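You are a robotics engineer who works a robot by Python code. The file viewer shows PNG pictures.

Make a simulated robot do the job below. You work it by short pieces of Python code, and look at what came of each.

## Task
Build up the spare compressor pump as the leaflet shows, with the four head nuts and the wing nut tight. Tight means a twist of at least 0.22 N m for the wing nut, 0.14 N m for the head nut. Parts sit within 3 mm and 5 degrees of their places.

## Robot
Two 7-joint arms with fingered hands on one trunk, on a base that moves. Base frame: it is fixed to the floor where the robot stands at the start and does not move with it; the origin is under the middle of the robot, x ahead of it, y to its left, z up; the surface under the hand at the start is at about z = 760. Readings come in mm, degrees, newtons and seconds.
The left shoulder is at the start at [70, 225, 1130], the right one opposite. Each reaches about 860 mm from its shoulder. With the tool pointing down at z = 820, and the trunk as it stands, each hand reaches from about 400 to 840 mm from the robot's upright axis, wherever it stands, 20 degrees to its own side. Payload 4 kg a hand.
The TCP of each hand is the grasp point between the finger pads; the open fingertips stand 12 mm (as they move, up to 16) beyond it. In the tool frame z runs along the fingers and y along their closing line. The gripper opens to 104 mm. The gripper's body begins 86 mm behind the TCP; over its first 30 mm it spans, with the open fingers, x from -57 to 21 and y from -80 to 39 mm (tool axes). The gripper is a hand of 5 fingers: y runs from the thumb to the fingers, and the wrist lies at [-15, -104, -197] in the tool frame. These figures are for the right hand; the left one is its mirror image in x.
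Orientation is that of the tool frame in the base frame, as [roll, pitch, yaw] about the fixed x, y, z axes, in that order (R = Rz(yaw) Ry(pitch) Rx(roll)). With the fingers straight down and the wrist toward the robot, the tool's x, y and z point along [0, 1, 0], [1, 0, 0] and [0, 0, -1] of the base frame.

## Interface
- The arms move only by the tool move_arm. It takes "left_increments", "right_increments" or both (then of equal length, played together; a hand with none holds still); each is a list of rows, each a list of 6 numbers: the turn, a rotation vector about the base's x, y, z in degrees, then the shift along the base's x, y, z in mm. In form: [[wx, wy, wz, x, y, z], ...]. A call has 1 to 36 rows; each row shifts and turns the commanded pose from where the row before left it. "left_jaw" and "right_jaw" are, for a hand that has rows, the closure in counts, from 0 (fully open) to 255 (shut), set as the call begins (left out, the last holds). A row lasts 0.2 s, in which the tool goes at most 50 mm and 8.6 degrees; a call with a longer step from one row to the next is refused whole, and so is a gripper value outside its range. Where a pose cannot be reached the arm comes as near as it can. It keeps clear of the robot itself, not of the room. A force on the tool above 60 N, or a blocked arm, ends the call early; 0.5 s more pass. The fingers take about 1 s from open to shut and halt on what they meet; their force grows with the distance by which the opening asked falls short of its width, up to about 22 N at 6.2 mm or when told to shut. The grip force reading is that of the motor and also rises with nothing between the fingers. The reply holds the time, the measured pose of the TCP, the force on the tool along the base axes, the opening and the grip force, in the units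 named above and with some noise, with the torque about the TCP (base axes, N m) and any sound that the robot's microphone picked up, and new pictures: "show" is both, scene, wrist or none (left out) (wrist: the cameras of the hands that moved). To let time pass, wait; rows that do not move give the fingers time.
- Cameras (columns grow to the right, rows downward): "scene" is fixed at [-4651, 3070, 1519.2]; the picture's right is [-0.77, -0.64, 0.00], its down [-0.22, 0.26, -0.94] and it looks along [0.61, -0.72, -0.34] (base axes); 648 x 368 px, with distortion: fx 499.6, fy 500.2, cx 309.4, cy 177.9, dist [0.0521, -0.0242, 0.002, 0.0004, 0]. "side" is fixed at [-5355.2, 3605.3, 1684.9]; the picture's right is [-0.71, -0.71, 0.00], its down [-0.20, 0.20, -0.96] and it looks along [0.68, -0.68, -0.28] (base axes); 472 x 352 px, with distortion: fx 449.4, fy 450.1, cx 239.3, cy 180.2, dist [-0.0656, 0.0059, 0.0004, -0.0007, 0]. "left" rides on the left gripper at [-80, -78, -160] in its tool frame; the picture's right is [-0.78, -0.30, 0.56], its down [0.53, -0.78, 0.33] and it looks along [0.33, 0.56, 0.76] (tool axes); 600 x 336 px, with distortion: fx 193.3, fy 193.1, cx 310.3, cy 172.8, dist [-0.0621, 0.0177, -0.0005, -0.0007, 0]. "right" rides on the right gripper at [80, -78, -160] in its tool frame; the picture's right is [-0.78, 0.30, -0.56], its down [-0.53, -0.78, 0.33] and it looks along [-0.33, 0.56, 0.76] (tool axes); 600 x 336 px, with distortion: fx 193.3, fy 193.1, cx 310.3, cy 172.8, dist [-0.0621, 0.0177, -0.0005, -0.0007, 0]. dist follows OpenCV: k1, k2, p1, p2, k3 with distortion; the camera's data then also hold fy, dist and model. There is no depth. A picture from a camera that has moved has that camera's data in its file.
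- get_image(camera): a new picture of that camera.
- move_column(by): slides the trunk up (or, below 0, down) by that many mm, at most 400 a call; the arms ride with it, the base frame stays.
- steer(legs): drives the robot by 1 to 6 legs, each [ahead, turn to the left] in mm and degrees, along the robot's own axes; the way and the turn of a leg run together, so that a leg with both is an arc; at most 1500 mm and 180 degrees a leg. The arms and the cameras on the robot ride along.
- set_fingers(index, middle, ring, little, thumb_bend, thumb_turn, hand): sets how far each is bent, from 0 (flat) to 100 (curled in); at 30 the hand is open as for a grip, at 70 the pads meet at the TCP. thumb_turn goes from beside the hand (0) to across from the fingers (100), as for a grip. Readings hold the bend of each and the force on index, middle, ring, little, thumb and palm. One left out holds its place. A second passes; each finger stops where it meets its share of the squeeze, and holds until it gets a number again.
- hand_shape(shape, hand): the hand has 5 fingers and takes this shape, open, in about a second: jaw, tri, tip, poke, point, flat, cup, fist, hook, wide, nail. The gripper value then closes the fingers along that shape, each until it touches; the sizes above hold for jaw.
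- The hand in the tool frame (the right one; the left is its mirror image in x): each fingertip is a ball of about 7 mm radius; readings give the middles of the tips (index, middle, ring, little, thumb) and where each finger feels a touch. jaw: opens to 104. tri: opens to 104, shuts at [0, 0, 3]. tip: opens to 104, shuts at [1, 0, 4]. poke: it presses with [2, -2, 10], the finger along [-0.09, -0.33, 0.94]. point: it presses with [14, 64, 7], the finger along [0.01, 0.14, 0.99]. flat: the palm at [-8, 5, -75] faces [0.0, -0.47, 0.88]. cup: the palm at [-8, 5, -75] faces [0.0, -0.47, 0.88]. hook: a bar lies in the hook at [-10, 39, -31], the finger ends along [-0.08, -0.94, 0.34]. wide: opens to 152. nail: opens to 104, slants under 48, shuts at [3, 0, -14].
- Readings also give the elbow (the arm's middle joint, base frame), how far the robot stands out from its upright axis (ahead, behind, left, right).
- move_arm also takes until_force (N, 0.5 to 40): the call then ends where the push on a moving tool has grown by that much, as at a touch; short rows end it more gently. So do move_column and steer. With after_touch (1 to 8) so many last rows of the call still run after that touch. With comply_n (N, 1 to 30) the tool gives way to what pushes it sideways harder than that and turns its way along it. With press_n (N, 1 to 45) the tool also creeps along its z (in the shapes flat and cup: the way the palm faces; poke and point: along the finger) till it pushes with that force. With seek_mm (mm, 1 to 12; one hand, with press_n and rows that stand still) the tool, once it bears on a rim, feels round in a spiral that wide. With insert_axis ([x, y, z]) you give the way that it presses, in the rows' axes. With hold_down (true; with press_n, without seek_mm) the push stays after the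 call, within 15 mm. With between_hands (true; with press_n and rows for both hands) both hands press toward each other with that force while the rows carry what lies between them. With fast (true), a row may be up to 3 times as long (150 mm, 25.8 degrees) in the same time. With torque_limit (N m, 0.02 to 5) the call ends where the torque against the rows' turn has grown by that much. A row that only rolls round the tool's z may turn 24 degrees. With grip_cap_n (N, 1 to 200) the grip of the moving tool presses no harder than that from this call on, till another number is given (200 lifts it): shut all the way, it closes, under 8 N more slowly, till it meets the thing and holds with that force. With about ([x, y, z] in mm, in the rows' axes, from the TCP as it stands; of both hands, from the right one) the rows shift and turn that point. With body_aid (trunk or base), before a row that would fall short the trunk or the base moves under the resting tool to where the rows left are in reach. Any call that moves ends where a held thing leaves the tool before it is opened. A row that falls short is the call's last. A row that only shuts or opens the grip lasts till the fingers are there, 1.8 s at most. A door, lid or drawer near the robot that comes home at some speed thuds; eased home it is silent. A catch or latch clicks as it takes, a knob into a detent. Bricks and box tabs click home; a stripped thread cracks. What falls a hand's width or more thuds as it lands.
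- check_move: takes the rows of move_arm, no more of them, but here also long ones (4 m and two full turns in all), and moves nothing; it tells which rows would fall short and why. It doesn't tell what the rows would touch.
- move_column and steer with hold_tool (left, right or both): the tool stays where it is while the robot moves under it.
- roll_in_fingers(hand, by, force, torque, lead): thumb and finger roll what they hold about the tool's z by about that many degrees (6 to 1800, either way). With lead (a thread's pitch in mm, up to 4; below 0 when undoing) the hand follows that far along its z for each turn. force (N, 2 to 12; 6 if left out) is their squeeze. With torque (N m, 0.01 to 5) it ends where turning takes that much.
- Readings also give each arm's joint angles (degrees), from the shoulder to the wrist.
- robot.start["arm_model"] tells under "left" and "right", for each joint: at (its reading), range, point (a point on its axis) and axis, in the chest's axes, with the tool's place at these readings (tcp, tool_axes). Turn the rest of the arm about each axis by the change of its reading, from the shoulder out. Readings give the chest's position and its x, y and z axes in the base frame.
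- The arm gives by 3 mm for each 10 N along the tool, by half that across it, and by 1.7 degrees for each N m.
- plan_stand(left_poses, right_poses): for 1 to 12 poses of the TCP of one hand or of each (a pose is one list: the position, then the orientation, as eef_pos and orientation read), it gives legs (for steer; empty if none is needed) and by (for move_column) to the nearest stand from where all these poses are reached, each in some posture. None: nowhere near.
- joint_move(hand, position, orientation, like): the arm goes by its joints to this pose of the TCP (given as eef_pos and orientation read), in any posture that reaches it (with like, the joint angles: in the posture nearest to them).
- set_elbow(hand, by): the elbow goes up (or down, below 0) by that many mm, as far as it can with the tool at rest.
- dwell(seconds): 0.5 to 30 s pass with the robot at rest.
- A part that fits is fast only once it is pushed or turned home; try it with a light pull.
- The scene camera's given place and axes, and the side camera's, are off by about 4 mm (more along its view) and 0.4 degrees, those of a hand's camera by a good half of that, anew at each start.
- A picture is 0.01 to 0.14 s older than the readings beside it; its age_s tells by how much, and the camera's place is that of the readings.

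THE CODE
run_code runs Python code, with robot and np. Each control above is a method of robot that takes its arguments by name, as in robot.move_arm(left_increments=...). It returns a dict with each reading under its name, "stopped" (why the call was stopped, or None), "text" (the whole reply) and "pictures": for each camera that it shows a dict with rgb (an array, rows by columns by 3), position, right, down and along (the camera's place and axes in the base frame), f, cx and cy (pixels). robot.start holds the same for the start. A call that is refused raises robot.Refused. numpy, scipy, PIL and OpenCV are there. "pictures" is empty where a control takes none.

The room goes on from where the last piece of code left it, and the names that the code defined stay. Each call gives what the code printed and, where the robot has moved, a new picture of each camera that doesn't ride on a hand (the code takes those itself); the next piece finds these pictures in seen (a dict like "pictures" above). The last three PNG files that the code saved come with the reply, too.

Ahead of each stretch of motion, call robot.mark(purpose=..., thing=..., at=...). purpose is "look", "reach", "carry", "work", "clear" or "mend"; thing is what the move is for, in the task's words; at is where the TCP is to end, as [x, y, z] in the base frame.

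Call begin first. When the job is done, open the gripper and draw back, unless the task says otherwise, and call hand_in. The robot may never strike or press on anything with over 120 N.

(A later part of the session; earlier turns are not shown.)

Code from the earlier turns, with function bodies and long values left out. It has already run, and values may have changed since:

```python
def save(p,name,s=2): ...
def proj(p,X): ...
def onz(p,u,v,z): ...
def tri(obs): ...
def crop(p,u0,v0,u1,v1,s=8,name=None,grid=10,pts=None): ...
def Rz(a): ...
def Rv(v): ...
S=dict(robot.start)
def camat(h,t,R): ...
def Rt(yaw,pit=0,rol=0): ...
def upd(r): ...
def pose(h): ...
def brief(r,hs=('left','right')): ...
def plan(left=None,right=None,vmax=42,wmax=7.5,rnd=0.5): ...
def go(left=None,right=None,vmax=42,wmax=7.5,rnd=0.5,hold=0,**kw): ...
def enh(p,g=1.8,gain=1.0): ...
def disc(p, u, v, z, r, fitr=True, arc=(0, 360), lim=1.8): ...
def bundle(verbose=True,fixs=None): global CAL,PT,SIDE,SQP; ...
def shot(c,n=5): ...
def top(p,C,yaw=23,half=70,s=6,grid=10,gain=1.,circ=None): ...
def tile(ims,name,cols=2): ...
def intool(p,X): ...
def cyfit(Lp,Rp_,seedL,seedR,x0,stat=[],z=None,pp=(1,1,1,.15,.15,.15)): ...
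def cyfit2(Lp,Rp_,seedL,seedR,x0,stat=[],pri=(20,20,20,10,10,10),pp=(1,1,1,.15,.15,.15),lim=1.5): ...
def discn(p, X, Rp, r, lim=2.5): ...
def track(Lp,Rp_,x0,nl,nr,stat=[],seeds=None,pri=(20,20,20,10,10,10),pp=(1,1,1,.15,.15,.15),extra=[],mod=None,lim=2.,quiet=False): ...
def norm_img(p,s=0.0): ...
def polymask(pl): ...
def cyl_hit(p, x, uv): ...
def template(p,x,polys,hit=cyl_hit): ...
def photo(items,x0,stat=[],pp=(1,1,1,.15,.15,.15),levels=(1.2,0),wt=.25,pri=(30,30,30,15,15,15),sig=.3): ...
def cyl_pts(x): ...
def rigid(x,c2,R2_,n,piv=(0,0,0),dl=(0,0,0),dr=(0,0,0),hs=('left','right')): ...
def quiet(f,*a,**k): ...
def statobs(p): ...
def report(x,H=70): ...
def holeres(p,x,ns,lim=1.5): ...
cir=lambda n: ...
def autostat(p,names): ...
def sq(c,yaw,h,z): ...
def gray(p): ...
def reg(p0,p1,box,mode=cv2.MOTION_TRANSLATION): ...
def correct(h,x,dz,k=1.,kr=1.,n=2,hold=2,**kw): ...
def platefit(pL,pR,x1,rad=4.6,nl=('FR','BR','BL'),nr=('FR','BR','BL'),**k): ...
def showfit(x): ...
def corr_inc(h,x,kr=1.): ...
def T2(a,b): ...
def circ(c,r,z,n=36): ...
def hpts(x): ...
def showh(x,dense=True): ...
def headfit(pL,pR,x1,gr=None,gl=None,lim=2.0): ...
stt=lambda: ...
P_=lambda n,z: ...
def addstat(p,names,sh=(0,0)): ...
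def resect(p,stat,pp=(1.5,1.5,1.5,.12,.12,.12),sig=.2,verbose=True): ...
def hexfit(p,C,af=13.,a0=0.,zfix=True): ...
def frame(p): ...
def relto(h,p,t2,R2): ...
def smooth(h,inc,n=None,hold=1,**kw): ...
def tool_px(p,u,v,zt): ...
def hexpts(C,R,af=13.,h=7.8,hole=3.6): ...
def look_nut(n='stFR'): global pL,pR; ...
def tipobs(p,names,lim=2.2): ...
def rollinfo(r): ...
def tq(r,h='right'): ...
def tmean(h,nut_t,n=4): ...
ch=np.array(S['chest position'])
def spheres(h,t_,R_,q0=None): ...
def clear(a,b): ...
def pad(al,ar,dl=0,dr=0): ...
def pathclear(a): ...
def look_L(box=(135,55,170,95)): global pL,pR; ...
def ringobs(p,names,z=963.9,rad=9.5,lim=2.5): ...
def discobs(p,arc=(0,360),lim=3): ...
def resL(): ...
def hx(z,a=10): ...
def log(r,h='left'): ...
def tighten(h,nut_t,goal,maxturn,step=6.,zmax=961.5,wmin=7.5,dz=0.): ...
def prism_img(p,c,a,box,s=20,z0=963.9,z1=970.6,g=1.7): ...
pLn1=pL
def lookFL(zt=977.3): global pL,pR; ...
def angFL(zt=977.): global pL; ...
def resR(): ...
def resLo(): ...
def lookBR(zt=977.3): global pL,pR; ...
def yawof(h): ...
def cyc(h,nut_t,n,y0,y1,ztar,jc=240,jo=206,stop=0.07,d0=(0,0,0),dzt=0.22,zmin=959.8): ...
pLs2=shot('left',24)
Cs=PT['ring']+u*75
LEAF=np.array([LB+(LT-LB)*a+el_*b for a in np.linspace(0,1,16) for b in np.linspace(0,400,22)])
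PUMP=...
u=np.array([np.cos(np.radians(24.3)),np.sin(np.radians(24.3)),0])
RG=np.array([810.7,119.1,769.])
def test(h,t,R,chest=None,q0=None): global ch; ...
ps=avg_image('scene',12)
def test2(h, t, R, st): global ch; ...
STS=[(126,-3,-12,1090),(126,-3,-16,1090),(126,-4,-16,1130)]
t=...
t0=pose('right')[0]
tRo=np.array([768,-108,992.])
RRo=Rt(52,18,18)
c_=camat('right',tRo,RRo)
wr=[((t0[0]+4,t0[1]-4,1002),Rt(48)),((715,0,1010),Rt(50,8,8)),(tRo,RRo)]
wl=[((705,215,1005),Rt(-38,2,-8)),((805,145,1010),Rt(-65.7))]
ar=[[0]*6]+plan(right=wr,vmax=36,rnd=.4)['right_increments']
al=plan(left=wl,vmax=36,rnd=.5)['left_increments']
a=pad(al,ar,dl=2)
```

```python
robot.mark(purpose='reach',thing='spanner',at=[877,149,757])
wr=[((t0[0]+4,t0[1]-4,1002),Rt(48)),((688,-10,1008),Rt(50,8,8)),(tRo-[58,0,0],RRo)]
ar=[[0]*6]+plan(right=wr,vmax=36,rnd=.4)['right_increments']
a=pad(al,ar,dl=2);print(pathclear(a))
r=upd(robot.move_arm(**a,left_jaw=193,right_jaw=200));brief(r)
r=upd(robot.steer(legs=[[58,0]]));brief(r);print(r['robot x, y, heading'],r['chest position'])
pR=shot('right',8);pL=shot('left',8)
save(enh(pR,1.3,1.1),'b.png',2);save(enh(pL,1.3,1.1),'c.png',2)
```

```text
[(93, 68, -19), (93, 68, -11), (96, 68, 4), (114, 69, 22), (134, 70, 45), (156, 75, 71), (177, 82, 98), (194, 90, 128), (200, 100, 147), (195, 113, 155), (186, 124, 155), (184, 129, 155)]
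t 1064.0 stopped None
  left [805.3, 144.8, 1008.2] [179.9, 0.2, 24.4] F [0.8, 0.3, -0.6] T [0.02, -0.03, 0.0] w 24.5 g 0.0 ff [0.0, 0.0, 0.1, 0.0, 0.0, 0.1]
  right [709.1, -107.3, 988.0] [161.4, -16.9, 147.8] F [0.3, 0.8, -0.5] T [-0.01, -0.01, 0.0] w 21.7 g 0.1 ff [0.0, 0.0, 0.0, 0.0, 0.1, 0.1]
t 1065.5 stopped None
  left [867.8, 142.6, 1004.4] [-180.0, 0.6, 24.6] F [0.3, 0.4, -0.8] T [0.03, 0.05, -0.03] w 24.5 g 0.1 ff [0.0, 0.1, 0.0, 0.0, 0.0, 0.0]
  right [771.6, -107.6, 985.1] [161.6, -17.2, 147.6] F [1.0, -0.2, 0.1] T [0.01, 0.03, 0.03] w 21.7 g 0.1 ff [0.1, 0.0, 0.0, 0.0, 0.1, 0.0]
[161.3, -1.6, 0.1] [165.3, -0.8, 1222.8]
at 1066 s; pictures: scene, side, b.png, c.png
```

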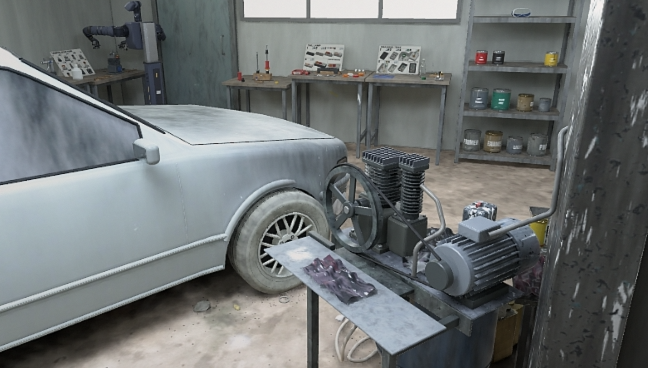

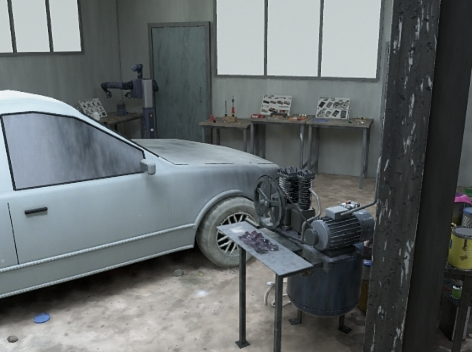

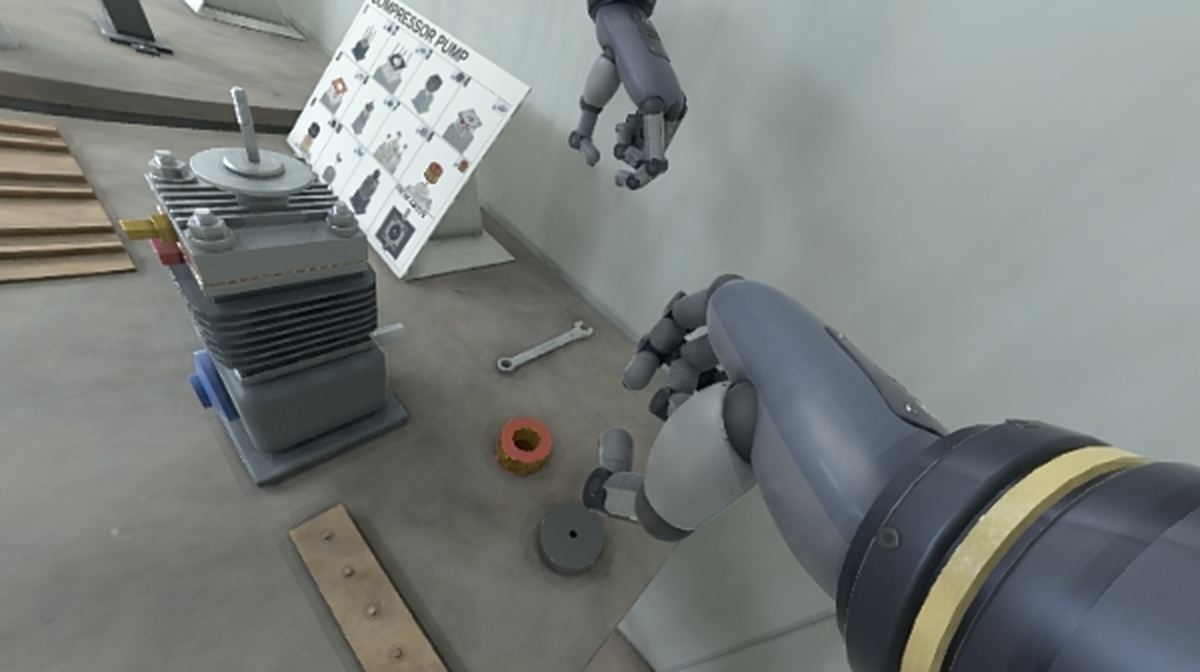

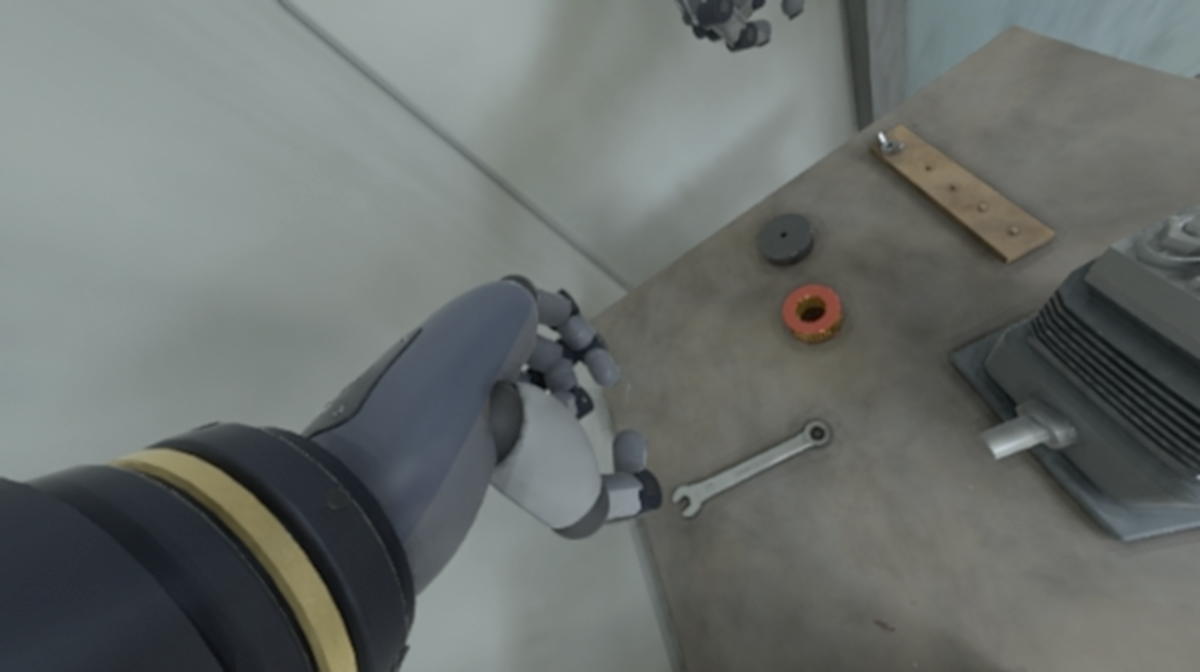

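```python
def armclear(h='left',dz=0):
    t,R=pose(h);w=t+R@np.array([15 if h=='left' else -15,-104,-197]);e=np.array(S[h+'_elbow'])
    P=np.array([w+(e-w)*k for k in np.linspace(0,1,15)])+[0,0,dz]
    d=np.linalg.norm(P[:,None]-LEAF[None],axis=2).min(1);dp=(np.linalg.norm(P[:,None]-PUMP[0][None],axis=2)-PUMP[1]).min()
    return 'wrist %s elbow %s axis-leaflet %.0f axis-pump %.0f'%(P[0].round(),P[-1].round(),d.min(),dp),d.min()
print(armclear(dz=-180),armclear(dz=-90))
pLsA=pL
if armclear(dz=-180)[1]>72:
    r=upd(robot.move_column(by=-180,hold_tool='right'));brief(r);print(r['chest position'],armclear())
    ch=np.array(r['chest position'])
pR=shot('right',8);pL=shot('left',16)
save(enh(pR,1.3,1.1),'b.png',2);save(enh(pL,1.3,1.1),'c.png',2)
```

```text
('wrist [ 840.  244. 1021.] elbow [ 538.  341. 1046.] axis-leaflet 88 axis-pump 164', np.float64(87.62866889512527)) ('wrist [ 840.  244. 1111.] elbow [ 538.  341. 1136.] axis-leaflet 128 axis-pump 207', np.float64(127.82090790864281))
t 1068.8 stopped None
  left [864.0, 143.4, 829.9] [179.7, 0.2, 24.5] F [-0.3, 0.1, -0.5] T [-0.01, -0.02, 0.01] w 24.5 g 0.1 ff [0.1, 0.0, 0.0, 0.0, 0.0, 0.0]
  right [767.7, -108.3, 988.7] [161.4, -16.9, 147.7] F [-0.1, 0.3, 0.9] T [0.0, -0.02, 0.0] w 21.7 g 0.0 ff [0.1, 0.0, 0.0, 0.1, 0.0, 0.0]
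[158.8, -0.2, 1042.9] ('wrist [ 835.  245. 1026.] elbow [ 539.  339. 1050.] axis-leaflet 90 axis-pump 164', np.float64(89.9495744854722))
at 1069 s; pictures: scene, side, b.png, c.png
```

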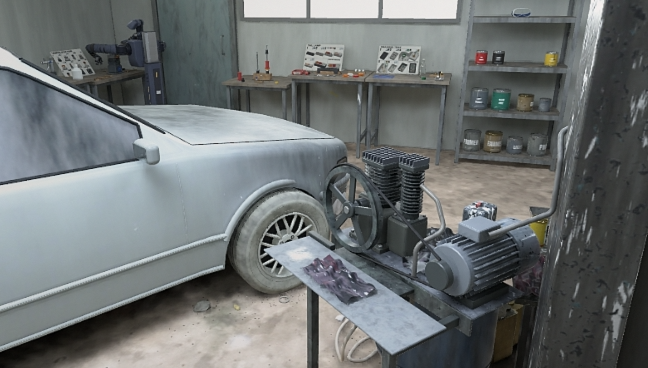

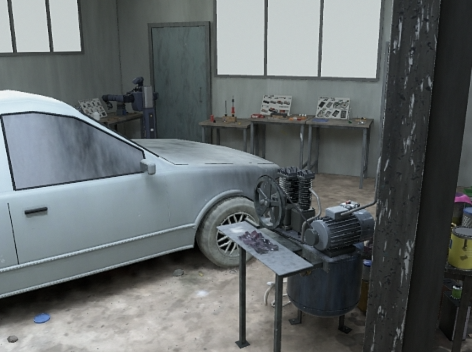

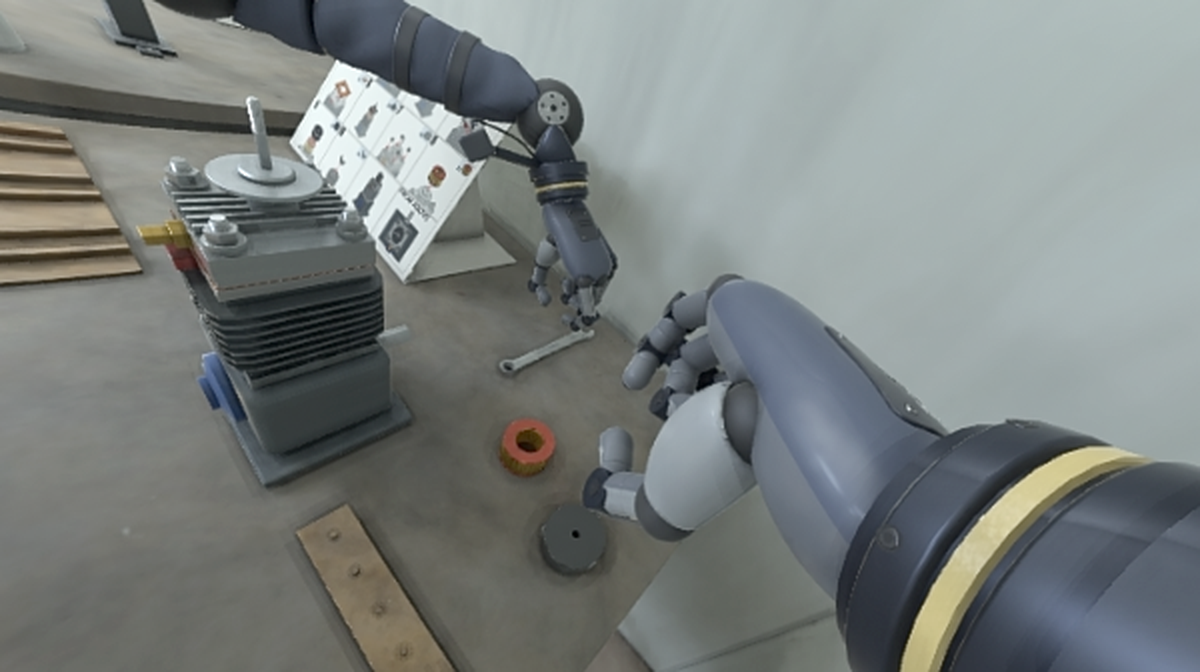

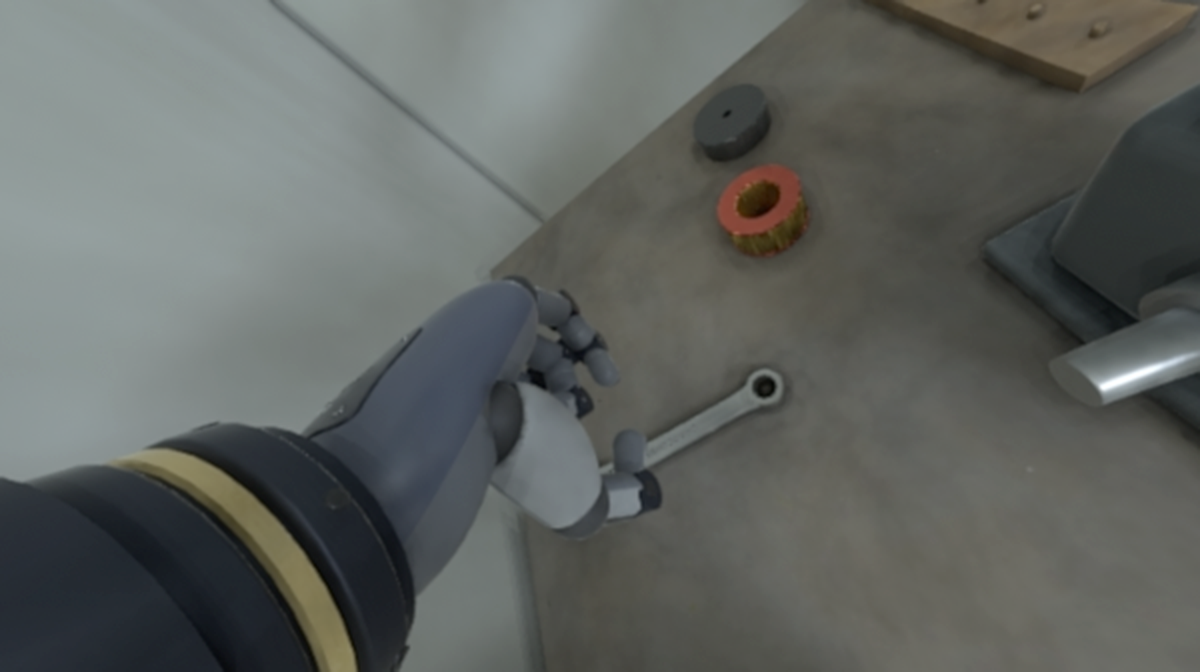

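```python
pL=shot('left',30);pLsB=pL
def landm(p,names=(('lid',3.3),('filt',14)),lim=5):
    o=[]
    for n,rad in names:
        q=proj(p,PT[n]);a_,b_,_=disc(p,q[0],q[1],PT[n][2],rad,fitr=False,lim=lim);o.append((p,n,a_,b_))
    return o
resect(pLsB,landm(pLsB));resect(pLsA,landm(pLsA,(('lid',3.3),('filt',14),('wn',3.2))))
tile([prism_img(pLsB,RG,None,(366,178,400,210),24),prism_img(pLsA,RG,None,(396,204,422,229),31)],'a.png')
crop(enh(pLsB,1.3,1.1),290,175,400,250,13,'b.png')
```

```text
resect [-0.58, -1.69, 0.87, -0.04, -0.03, -0.03] lid(-0.0,0.2) filt(0.0,-0.2)
resect [0.2, -1.45, 0.7, 0.01, -0.01, -0.07] lid(0.1,0.2) filt(0.0,-0.2) wn(-0.1,-0.0)
at 1069 s; pictures: a.png, b.png
```

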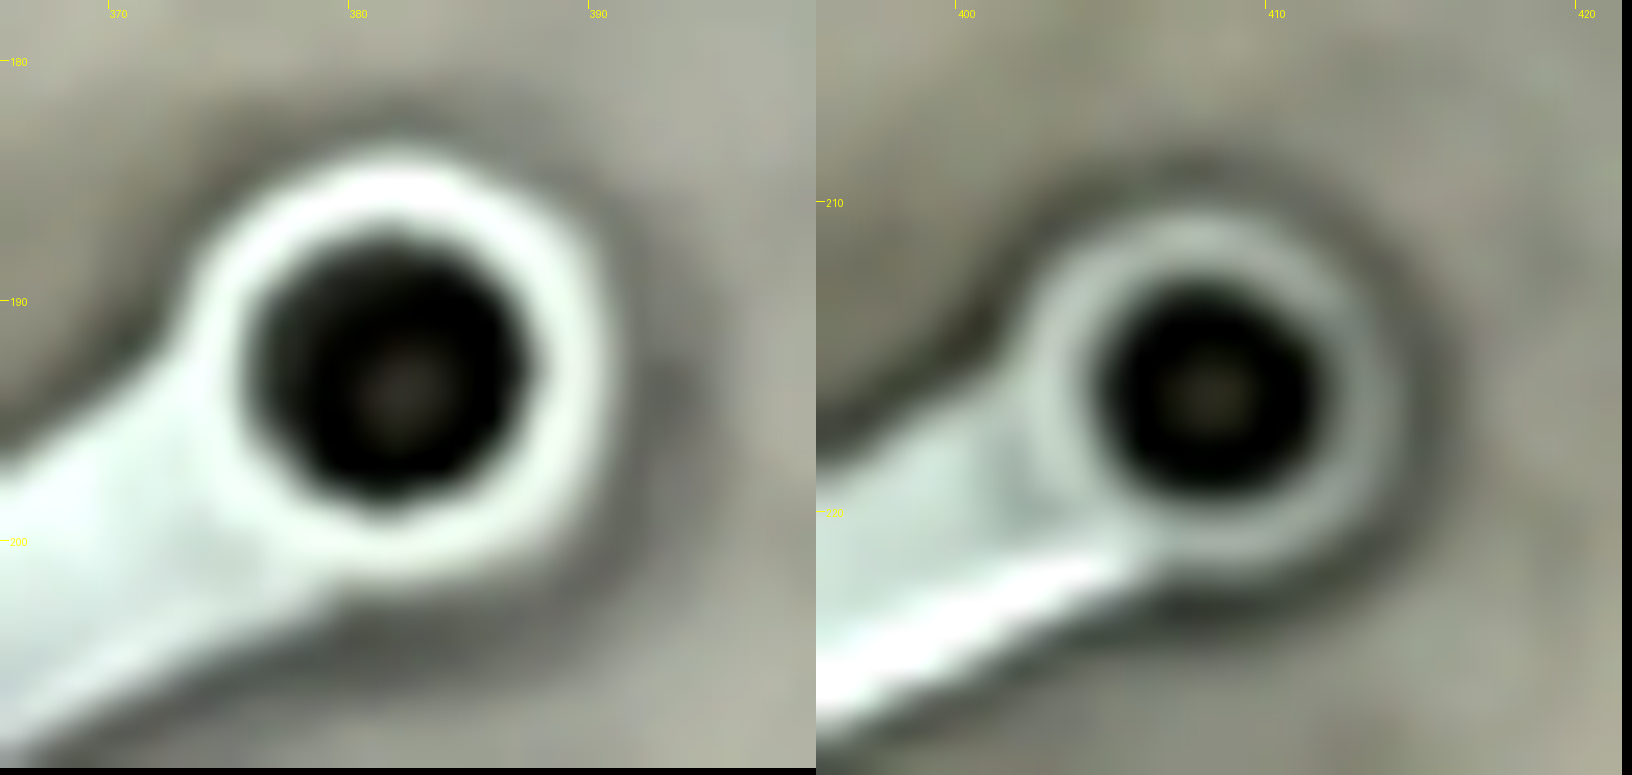

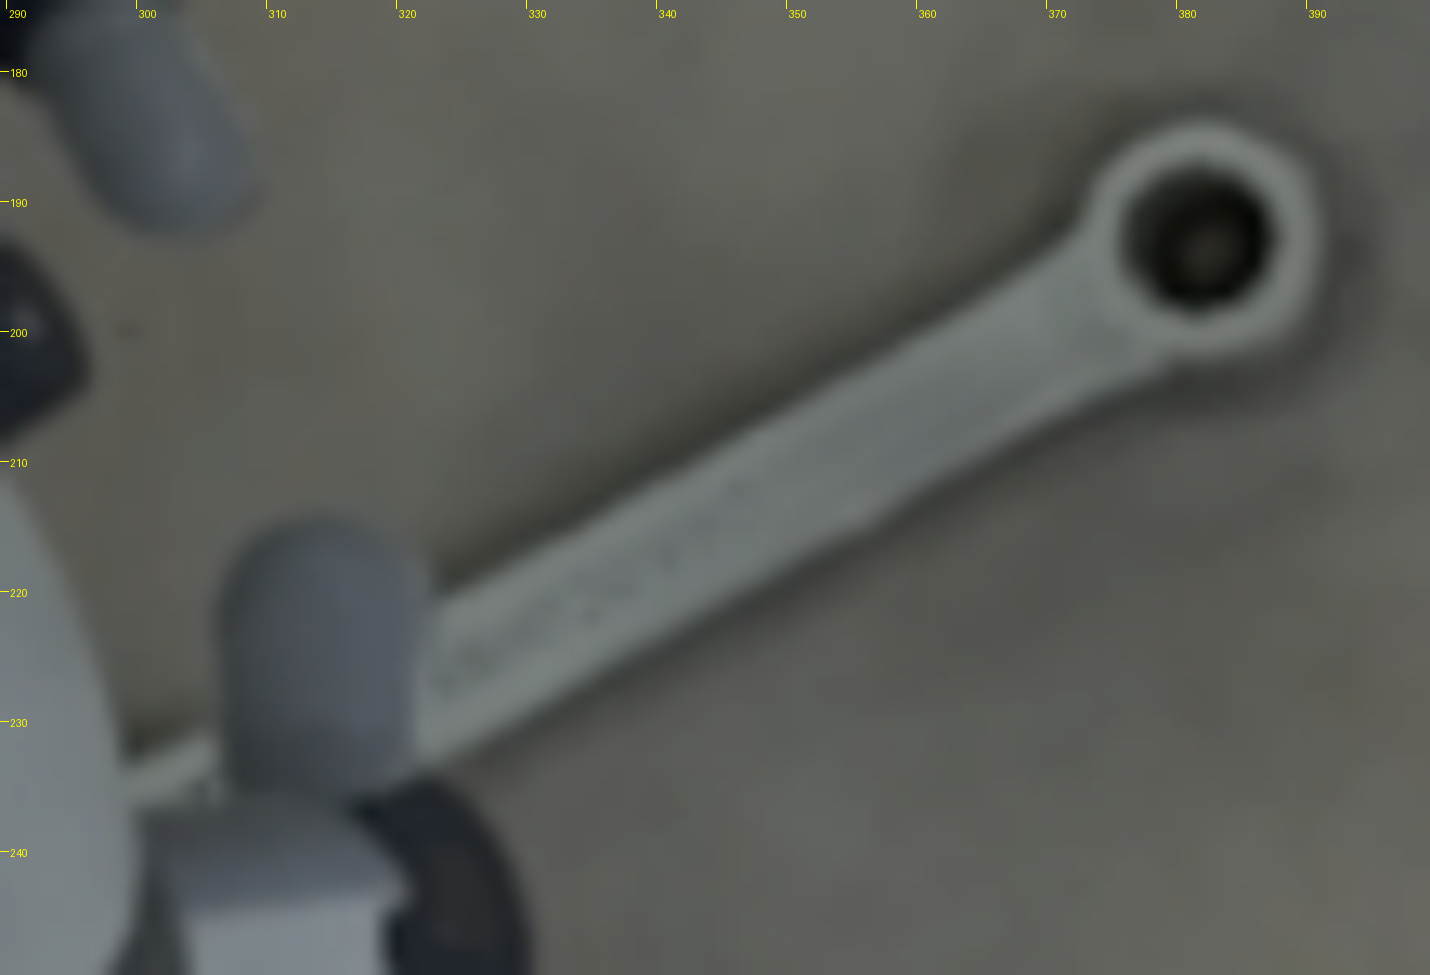

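```python
from scipy.ndimage import map_coordinates as mc
def bore(p,c,rr=(5,9.5),n=144):
    G=np.asarray(p['rgb']).astype(float).mean(2);an=np.linspace(0,2*np.pi,n,endpoint=False);rs=np.linspace(*rr,46);out=[]
    for a in an:
        P=c+np.outer(rs,[np.cos(a),np.sin(a),0]);uv=proj(p,P);v=mc(G,[uv[:,1],uv[:,0]],order=3)
        g=np.clip(np.gradient(v),0,None)**2;out.append((g*rs).sum()/g.sum())
    out=np.array(out);F=np.fft.rfft(out)/n*2
    return out,F
c=onz(pLsB,381.7,193.0,769.);print(c)
o,F=bore(pLsB,c);print('mean r',o.mean().round(2),[(k,round(abs(F[k]),3),round(-np.degrees(np.angle(F[k]))/k,1)) for k in (1,2,3,4,5,6,7,8,9,10,11,12,13,14,16)])
X,e=tri([(pLsB,381.7,193.0),(pLsA,408.3,216.1),(pLs2,343.5,157.9),(pLn1,296.3,73.3)]);print('ring',X,e)
pR=shot('right',24);resect(pR,landm(pR)+discobs(pR)+tipobs(pR,['cst','stFL','stFR','stBR'],lim=3))
ims=[top(enh(p,1.3,1.1),[Cs[0],Cs[1],766.],yaw=24,half=100,s=5,grid=10).crop((350,0,650,1000)) for p in (pLsB,pLsA,pR,pLn1,pLs2)]
tile(ims,'a.png',5)
```

```text
[810.2 116.8 769. ]
mean r 6.78 [(1, np.float64(0.245), np.float64(-53.7)), (2, np.float64(0.129), np.float64(-54.3)), (3, np.float64(0.029), np.float64(-19.3)), (4, np.float64(0.054), np.float64(-5.4)), (5, np.float64(0.025), np.float64(-8.2)), (6, np.float64(0.037), np.float64(15.6)), (7, np.float64(0.039), np.float64(18.7)), (8, np.float64(0.018), np.float64(3.0)), (9, np.float64(0.025), np.float64(10.7)), (10, np.float64(0.032), np.float64(12.7)), (11, np.float64(0.03), np.float64(13.9)), (12, np.float64(0.06), np.float64(-5.5)), (13, np.float64(0.003), np.float64(12.4)), (14, np.float64(0.009), np.float64(9.3)), (16, np.float64(0.004), np.float64(-6.9))]
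ring [810.  117.8 769.8] [[0.0, 0.6], [-0.2, 0.3], [0.6, -0.1], [-0.1, -0.2]]
resect [0.31, 0.96, 0.21, -0.01, -0.05, 0.02] lid(0.1,0.0) filt(-0.1,-0.5) disc(0.6,0.7) cst(0.4,-0.1) stFL(-0.1,-0.4) stFR(-0.3,0.0) stBR(-0.6,0.3)
at 1069 s; pictures: a.png
```

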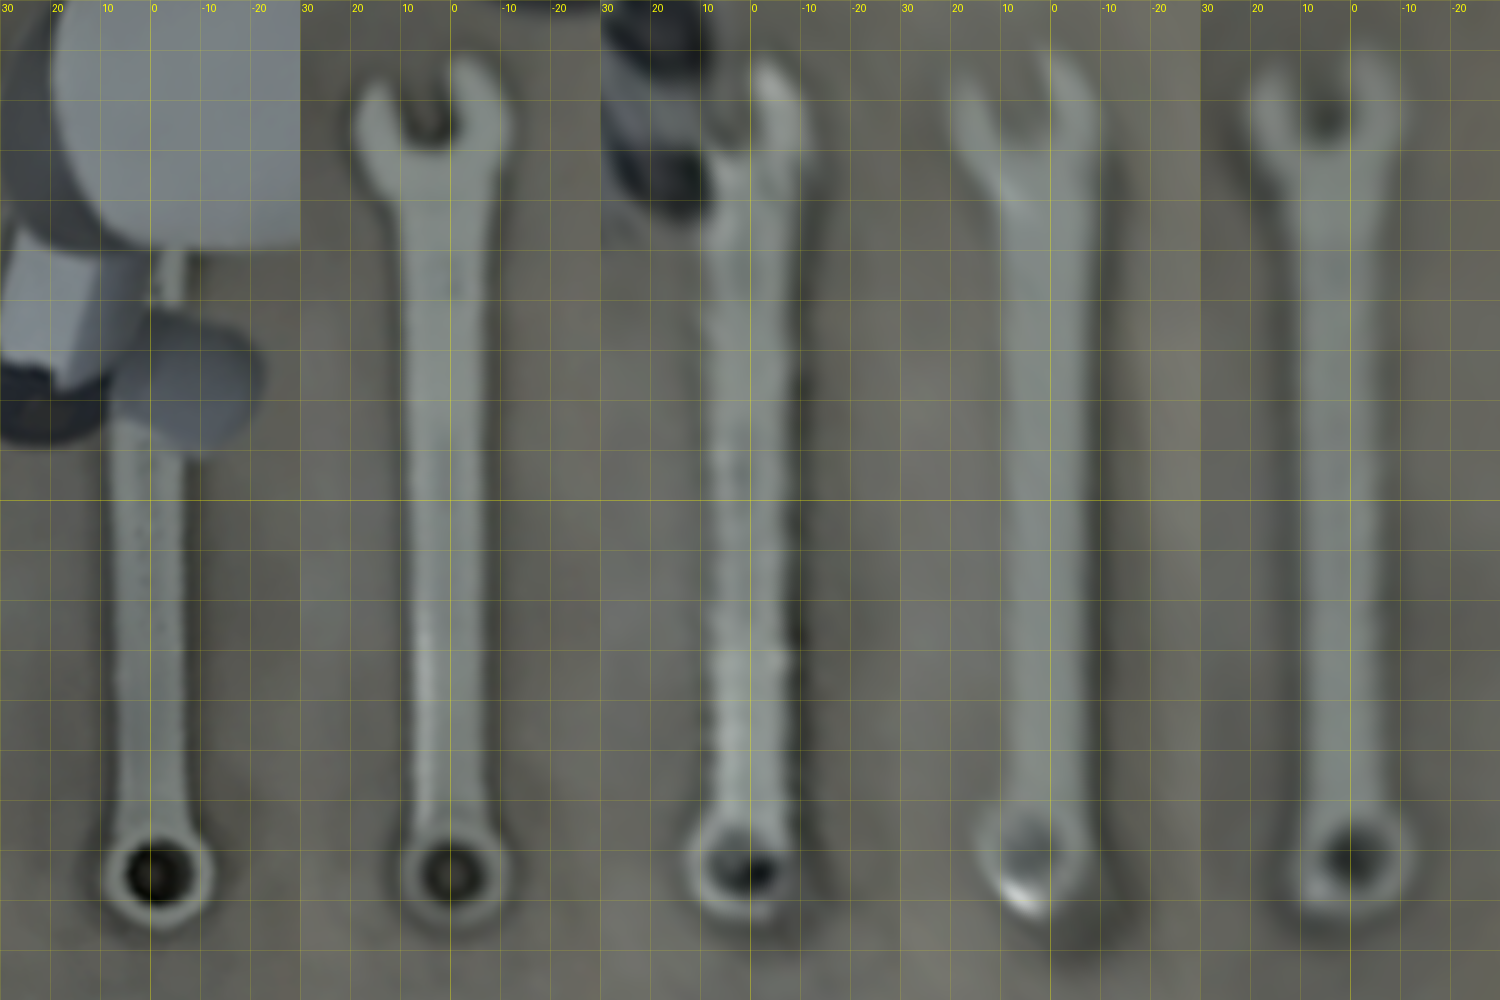

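```python
def centreline(p,o,ud,ss,z,hw=12):
    G=np.asarray(p['rgb']).astype(float).mean(2);n_=np.array([-ud[1],ud[0],0]);ys=np.linspace(-hw,hw,97);out=[]
    for s in ss:
        v=0
        for ds in(-2,0,2):
            P=np.r_[o[:2],z]+ud*(s+ds)+np.outer(ys,n_);uv=proj(p,P);v=v+mc(G,[uv[:,1],uv[:,0]],order=3)
        g=np.gradient(v);a=ys[np.argmax(g)];b=ys[np.argmin(g)];out.append((s,(a+b)/2,b-a))
    return np.array(out)
RGb=onz(pLsB,381.7,193.0,769.8)
cl=centreline(pLsB,RGb,u,np.arange(18,80,6),767.);print(cl.round(1).tolist());k=np.polyfit(cl[:,0],cl[:,1],1);print(k)
cl2=centreline(pLsA,onz(pLsA,408.3,216.1,769.8),u,np.arange(18,130,10),767.);print(np.polyfit(cl2[:,0],cl2[:,1],1))
nrm=np.array([-u[1],u[0],0]);GP=RGb+u*81+nrm*np.polyval(k,81);PH=24.3+np.degrees(k[0]);print(GP,PH)
Rp=Rt(PH-90);tp=GP-Rp@np.array([-2.8,-0.5,0]);tp[2]=772.
inc=relto('left',pLsB,tp,Rp);print(inc.round(1))
print(robot.check_move(left_increments=[inc.tolist(),[0,0,0,0,0,-18]])['text'].split('\n')[0])
```

```text
[[18.0, 0.2, 13.0], [24.0, 0.4, 12.8], [30.0, 0.4, 12.8], [36.0, 0.5, 13.0], [42.0, 0.6, 13.2], [48.0, 0.6, 13.2], [54.0, 0.6, 13.2], [60.0, 0.6, 13.2], [66.0, 0.9, 13.2], [72.0, 0.9, 13.8], [78.0, 1.0, 14.0]]
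[0.  0.1]
[0.  0.1]
[883.4 151.2 769.8] 24.951088403557755
[  0.1  -0.2   0.4  22.   11.5 -57.2]
every row is in reach
at 1069 s; pictures: scene, side
```

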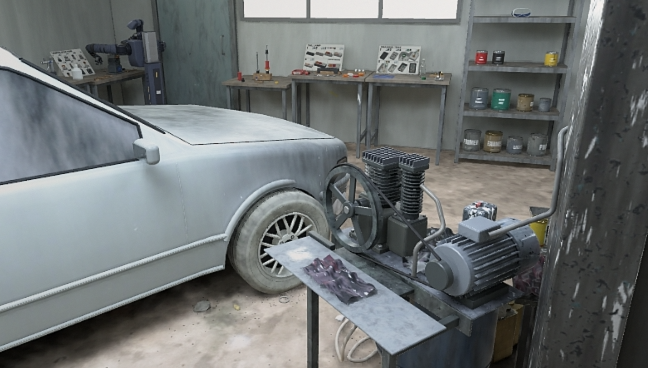

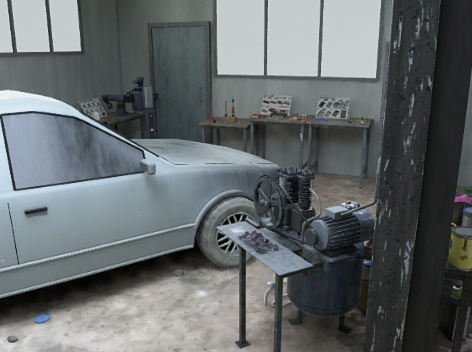

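```python
r=smooth('left',inc,n=5,hold=1);print(armclear(),armclear(dz=-17),S['left_joint angles'])
pL=shot('left',14);pR=shot('right',10)
q=proj(pL,RGb);a_,b_,_=disc(pL,q[0],q[1],769.8,7.,fitr=False,lim=5);PT['rg']=RGb
resect(pL,[(pL,'rg',a_,b_)]*2+landm(pL))
cl=centreline(pL,RGb,u,np.arange(18,72,6),767.);k=np.polyfit(cl[:,0],cl[:,1],1);print(cl[:,1].round(1))
GP2=RGb+u*81+nrm*np.polyval(k,81);GP2[2]=767;print(intool(pL,GP2)[:2],intool(pL,RGb)[0],S['left_fingertips'])
crop(enh(pR,1.3,1.1),180,40,330,200,7,'b.png');crop(enh(pL,1.3,1.1),280,130,410,240,9,'a.png',pts=[GP2,RGb])
```

```text
t 1070.2 stopped None
  left [885.6, 155.2, 771.7] [180.0, 0.2, 24.9] F [-0.8, -0.4, 0.7] T [0.02, -0.03, -0.01] w 24.5 g 0.0 ff [0.1, 0.1, 0.0, 0.0, 0.0, 0.0]
('wrist [856. 256. 969.] elbow [ 550.  294. 1008.] axis-leaflet 68 axis-pump 132', np.float64(67.66794359373127)) ('wrist [856. 256. 952.] elbow [550. 294. 990.] axis-leaflet 63 axis-pump 126', np.float64(62.839697418450726)) [84.4, 16.1, -95.0, 27.5, 126.6, -62.5, -64.1]
resect [-1.2, 0.73, -3.3, -0.03, 0.01, -0.02] rg(0.0,0.1) rg(0.0,0.1) lid(0.1,0.2) filt(-0.1,-1.4)
[3.  3.2 3.2 3.4 3.5 3.6 3.8 3.6 3.6]
(array([-4. ,  0.6,  7.1]), array([885.6, 156.2, 774.1])) [-85.1   3.7   4.2] [[-3.2, 20.1, -14.1], [8.8, -2.7, -46.8], [25.6, -7.9, -55.5], [35.4, -8.7, -61.5], [-2.6, -19.5, -14.4]]
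at 1070 s; pictures: scene, side, b.png, a.png
```

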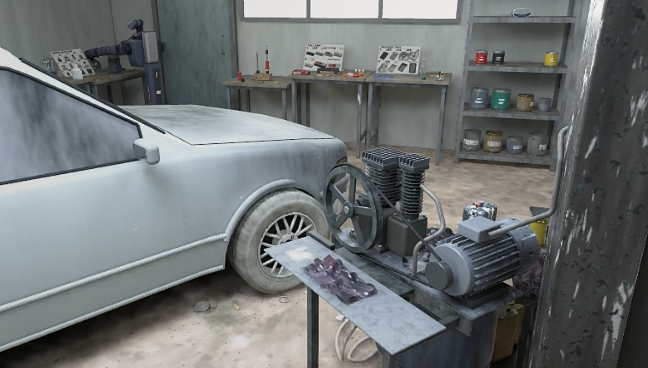

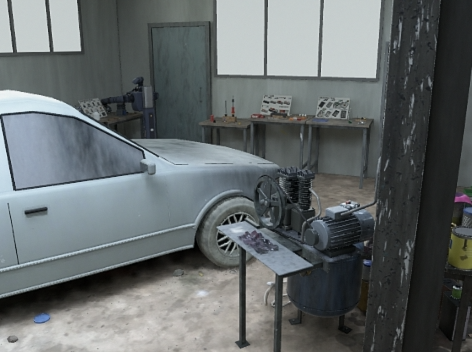

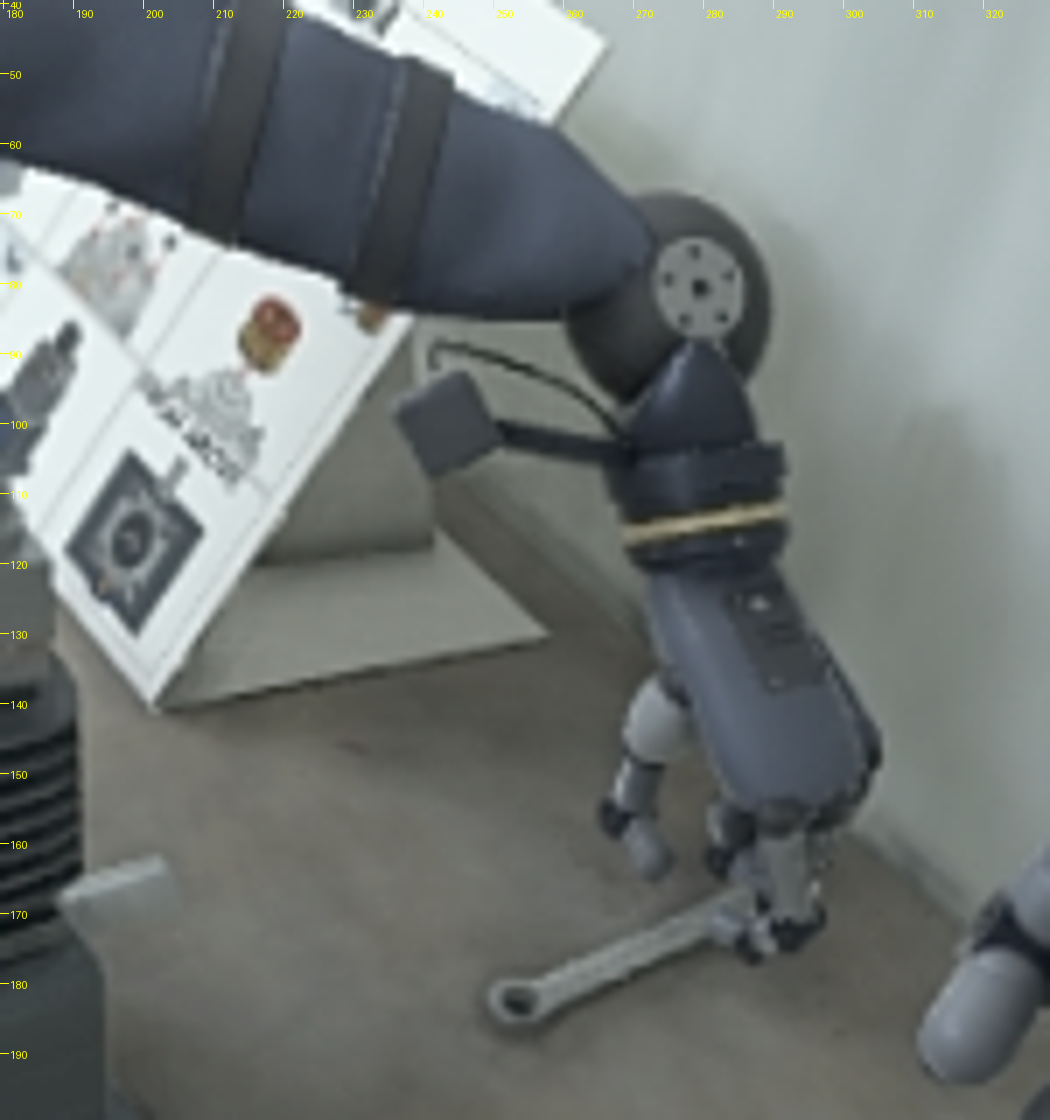

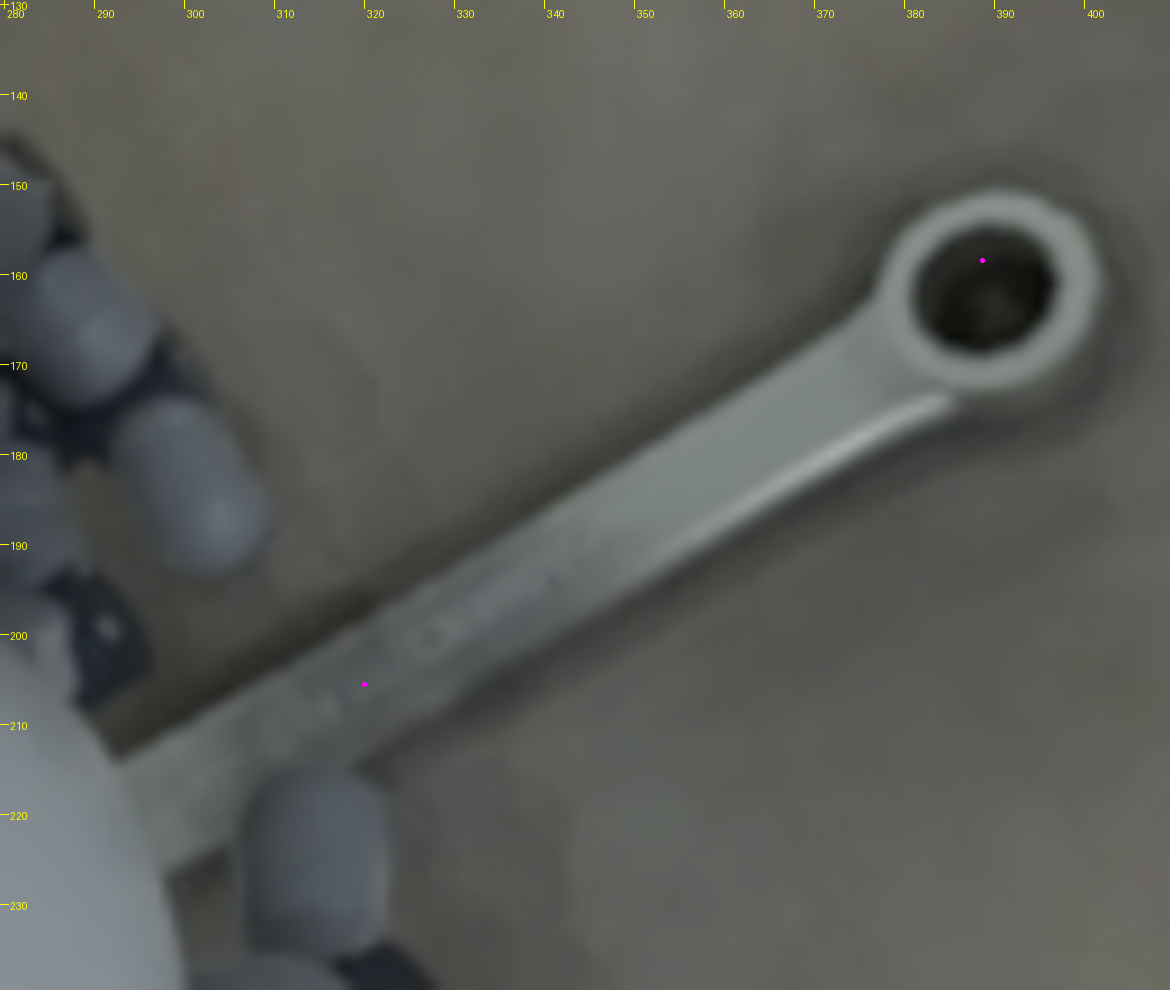

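```python
import inspect
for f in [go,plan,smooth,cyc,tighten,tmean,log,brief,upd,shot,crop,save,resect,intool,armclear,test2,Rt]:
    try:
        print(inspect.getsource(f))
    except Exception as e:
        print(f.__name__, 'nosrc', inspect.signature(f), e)
pL=shot('left',3); pR=shot('right',3)
print(type(pL), pL.keys())
print({k:(v if not hasattr(v,'shape') else v.shape) for k,v in S.items()} if isinstance(S,dict) else S)
```

```text
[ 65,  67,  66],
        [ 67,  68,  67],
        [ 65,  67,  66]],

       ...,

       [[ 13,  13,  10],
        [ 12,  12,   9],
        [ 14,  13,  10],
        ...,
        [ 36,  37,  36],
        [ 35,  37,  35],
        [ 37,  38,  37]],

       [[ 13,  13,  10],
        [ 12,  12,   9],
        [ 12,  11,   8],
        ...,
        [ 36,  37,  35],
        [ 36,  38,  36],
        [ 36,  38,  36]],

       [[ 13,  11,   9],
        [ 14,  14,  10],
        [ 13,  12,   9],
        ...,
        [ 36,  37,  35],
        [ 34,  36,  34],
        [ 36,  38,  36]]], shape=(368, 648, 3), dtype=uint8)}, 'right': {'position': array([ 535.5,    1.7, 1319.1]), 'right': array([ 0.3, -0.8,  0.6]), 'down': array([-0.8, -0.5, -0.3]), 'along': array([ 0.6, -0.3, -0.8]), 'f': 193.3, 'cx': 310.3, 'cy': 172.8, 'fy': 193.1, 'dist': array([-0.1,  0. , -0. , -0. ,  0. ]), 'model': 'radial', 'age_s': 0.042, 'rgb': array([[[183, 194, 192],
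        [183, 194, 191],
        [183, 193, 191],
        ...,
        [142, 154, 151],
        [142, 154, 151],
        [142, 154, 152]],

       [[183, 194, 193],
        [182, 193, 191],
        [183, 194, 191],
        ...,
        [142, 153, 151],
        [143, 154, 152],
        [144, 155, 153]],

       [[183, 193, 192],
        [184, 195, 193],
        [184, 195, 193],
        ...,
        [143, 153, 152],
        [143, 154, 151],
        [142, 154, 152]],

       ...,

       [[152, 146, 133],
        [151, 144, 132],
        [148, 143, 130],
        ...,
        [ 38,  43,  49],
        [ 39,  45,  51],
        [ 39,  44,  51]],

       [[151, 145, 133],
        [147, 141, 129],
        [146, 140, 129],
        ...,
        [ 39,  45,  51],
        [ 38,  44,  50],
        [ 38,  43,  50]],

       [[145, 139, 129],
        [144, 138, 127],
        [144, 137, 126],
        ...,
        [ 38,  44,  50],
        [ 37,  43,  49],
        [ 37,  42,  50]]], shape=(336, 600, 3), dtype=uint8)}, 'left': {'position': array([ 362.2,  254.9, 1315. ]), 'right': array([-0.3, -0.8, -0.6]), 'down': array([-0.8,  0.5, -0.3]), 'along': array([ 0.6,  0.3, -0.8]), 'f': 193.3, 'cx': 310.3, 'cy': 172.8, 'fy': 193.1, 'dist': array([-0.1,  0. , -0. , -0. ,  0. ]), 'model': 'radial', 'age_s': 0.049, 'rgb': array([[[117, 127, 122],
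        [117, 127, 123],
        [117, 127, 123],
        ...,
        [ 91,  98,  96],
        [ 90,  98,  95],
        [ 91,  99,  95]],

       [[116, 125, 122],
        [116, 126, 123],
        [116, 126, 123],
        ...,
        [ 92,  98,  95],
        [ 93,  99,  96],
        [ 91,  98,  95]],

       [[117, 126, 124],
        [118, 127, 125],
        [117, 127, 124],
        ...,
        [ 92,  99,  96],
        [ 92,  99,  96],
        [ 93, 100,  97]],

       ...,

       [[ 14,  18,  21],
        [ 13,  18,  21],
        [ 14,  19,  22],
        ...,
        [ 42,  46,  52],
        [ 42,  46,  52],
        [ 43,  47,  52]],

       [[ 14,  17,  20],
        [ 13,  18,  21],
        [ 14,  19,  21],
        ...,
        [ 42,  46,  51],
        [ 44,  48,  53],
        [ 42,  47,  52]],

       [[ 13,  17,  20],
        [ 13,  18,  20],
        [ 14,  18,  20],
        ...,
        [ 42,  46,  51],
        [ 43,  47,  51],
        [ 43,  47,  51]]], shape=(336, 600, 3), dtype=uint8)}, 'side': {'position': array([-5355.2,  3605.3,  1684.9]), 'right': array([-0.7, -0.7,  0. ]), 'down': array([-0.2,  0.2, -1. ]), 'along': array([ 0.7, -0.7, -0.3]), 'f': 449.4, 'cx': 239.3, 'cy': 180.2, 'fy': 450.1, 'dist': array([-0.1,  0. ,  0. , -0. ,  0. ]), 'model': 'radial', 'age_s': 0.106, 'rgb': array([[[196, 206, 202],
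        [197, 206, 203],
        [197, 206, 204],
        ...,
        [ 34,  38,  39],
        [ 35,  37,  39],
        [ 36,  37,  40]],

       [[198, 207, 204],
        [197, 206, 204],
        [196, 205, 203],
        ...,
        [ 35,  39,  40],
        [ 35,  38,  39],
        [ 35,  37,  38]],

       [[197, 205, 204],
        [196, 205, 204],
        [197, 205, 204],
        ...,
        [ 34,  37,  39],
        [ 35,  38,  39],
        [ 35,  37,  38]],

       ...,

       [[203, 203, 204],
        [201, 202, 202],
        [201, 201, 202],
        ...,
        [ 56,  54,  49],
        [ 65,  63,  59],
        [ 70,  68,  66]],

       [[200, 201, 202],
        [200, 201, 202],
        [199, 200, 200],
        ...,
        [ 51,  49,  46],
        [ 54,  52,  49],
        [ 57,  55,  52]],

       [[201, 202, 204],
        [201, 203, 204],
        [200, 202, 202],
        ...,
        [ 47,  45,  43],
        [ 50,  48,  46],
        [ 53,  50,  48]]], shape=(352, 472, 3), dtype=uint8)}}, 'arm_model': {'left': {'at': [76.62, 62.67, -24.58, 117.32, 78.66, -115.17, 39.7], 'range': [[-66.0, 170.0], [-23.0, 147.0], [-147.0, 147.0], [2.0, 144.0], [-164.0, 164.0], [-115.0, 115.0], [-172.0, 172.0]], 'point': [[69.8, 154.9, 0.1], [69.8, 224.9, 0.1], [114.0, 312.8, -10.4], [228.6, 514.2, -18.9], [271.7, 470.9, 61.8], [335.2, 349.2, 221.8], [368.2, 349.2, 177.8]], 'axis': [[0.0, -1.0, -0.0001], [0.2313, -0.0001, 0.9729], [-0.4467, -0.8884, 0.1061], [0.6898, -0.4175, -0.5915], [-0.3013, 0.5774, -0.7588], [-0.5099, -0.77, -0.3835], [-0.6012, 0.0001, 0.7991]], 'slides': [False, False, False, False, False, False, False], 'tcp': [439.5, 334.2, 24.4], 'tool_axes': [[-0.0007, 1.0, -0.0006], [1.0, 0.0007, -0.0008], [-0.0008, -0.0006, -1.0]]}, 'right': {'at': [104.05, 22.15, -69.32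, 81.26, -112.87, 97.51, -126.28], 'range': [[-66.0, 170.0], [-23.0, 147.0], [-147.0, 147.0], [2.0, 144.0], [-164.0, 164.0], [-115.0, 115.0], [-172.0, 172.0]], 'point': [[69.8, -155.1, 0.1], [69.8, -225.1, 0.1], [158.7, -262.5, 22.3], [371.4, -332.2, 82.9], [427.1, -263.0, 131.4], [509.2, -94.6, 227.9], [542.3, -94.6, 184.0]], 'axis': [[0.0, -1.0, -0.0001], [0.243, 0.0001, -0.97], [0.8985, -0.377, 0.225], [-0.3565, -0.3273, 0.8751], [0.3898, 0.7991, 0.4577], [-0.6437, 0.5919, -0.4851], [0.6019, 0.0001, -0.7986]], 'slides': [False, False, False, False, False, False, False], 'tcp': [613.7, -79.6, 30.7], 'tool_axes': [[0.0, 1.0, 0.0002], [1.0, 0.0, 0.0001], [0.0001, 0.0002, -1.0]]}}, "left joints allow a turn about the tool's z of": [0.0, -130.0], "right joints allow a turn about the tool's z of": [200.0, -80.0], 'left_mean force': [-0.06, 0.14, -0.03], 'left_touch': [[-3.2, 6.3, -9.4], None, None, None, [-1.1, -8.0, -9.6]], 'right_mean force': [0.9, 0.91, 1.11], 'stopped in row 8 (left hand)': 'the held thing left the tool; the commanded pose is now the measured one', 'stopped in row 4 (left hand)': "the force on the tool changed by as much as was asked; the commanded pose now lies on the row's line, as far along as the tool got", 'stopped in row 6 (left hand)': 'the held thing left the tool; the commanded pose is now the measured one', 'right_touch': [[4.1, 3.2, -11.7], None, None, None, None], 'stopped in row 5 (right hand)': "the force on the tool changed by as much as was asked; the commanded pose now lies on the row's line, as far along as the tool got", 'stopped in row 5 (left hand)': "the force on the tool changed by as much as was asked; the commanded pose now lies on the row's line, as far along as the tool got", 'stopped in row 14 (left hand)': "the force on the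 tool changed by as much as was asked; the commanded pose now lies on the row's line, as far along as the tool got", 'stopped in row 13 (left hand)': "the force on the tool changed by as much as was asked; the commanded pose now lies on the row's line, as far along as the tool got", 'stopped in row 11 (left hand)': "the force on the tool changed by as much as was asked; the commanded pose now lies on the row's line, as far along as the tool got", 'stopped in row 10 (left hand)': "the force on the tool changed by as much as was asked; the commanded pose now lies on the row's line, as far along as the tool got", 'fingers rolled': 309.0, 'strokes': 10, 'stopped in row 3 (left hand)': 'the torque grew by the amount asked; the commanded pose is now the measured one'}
at 1070 s; pictures: none, as the robot has not moved
```

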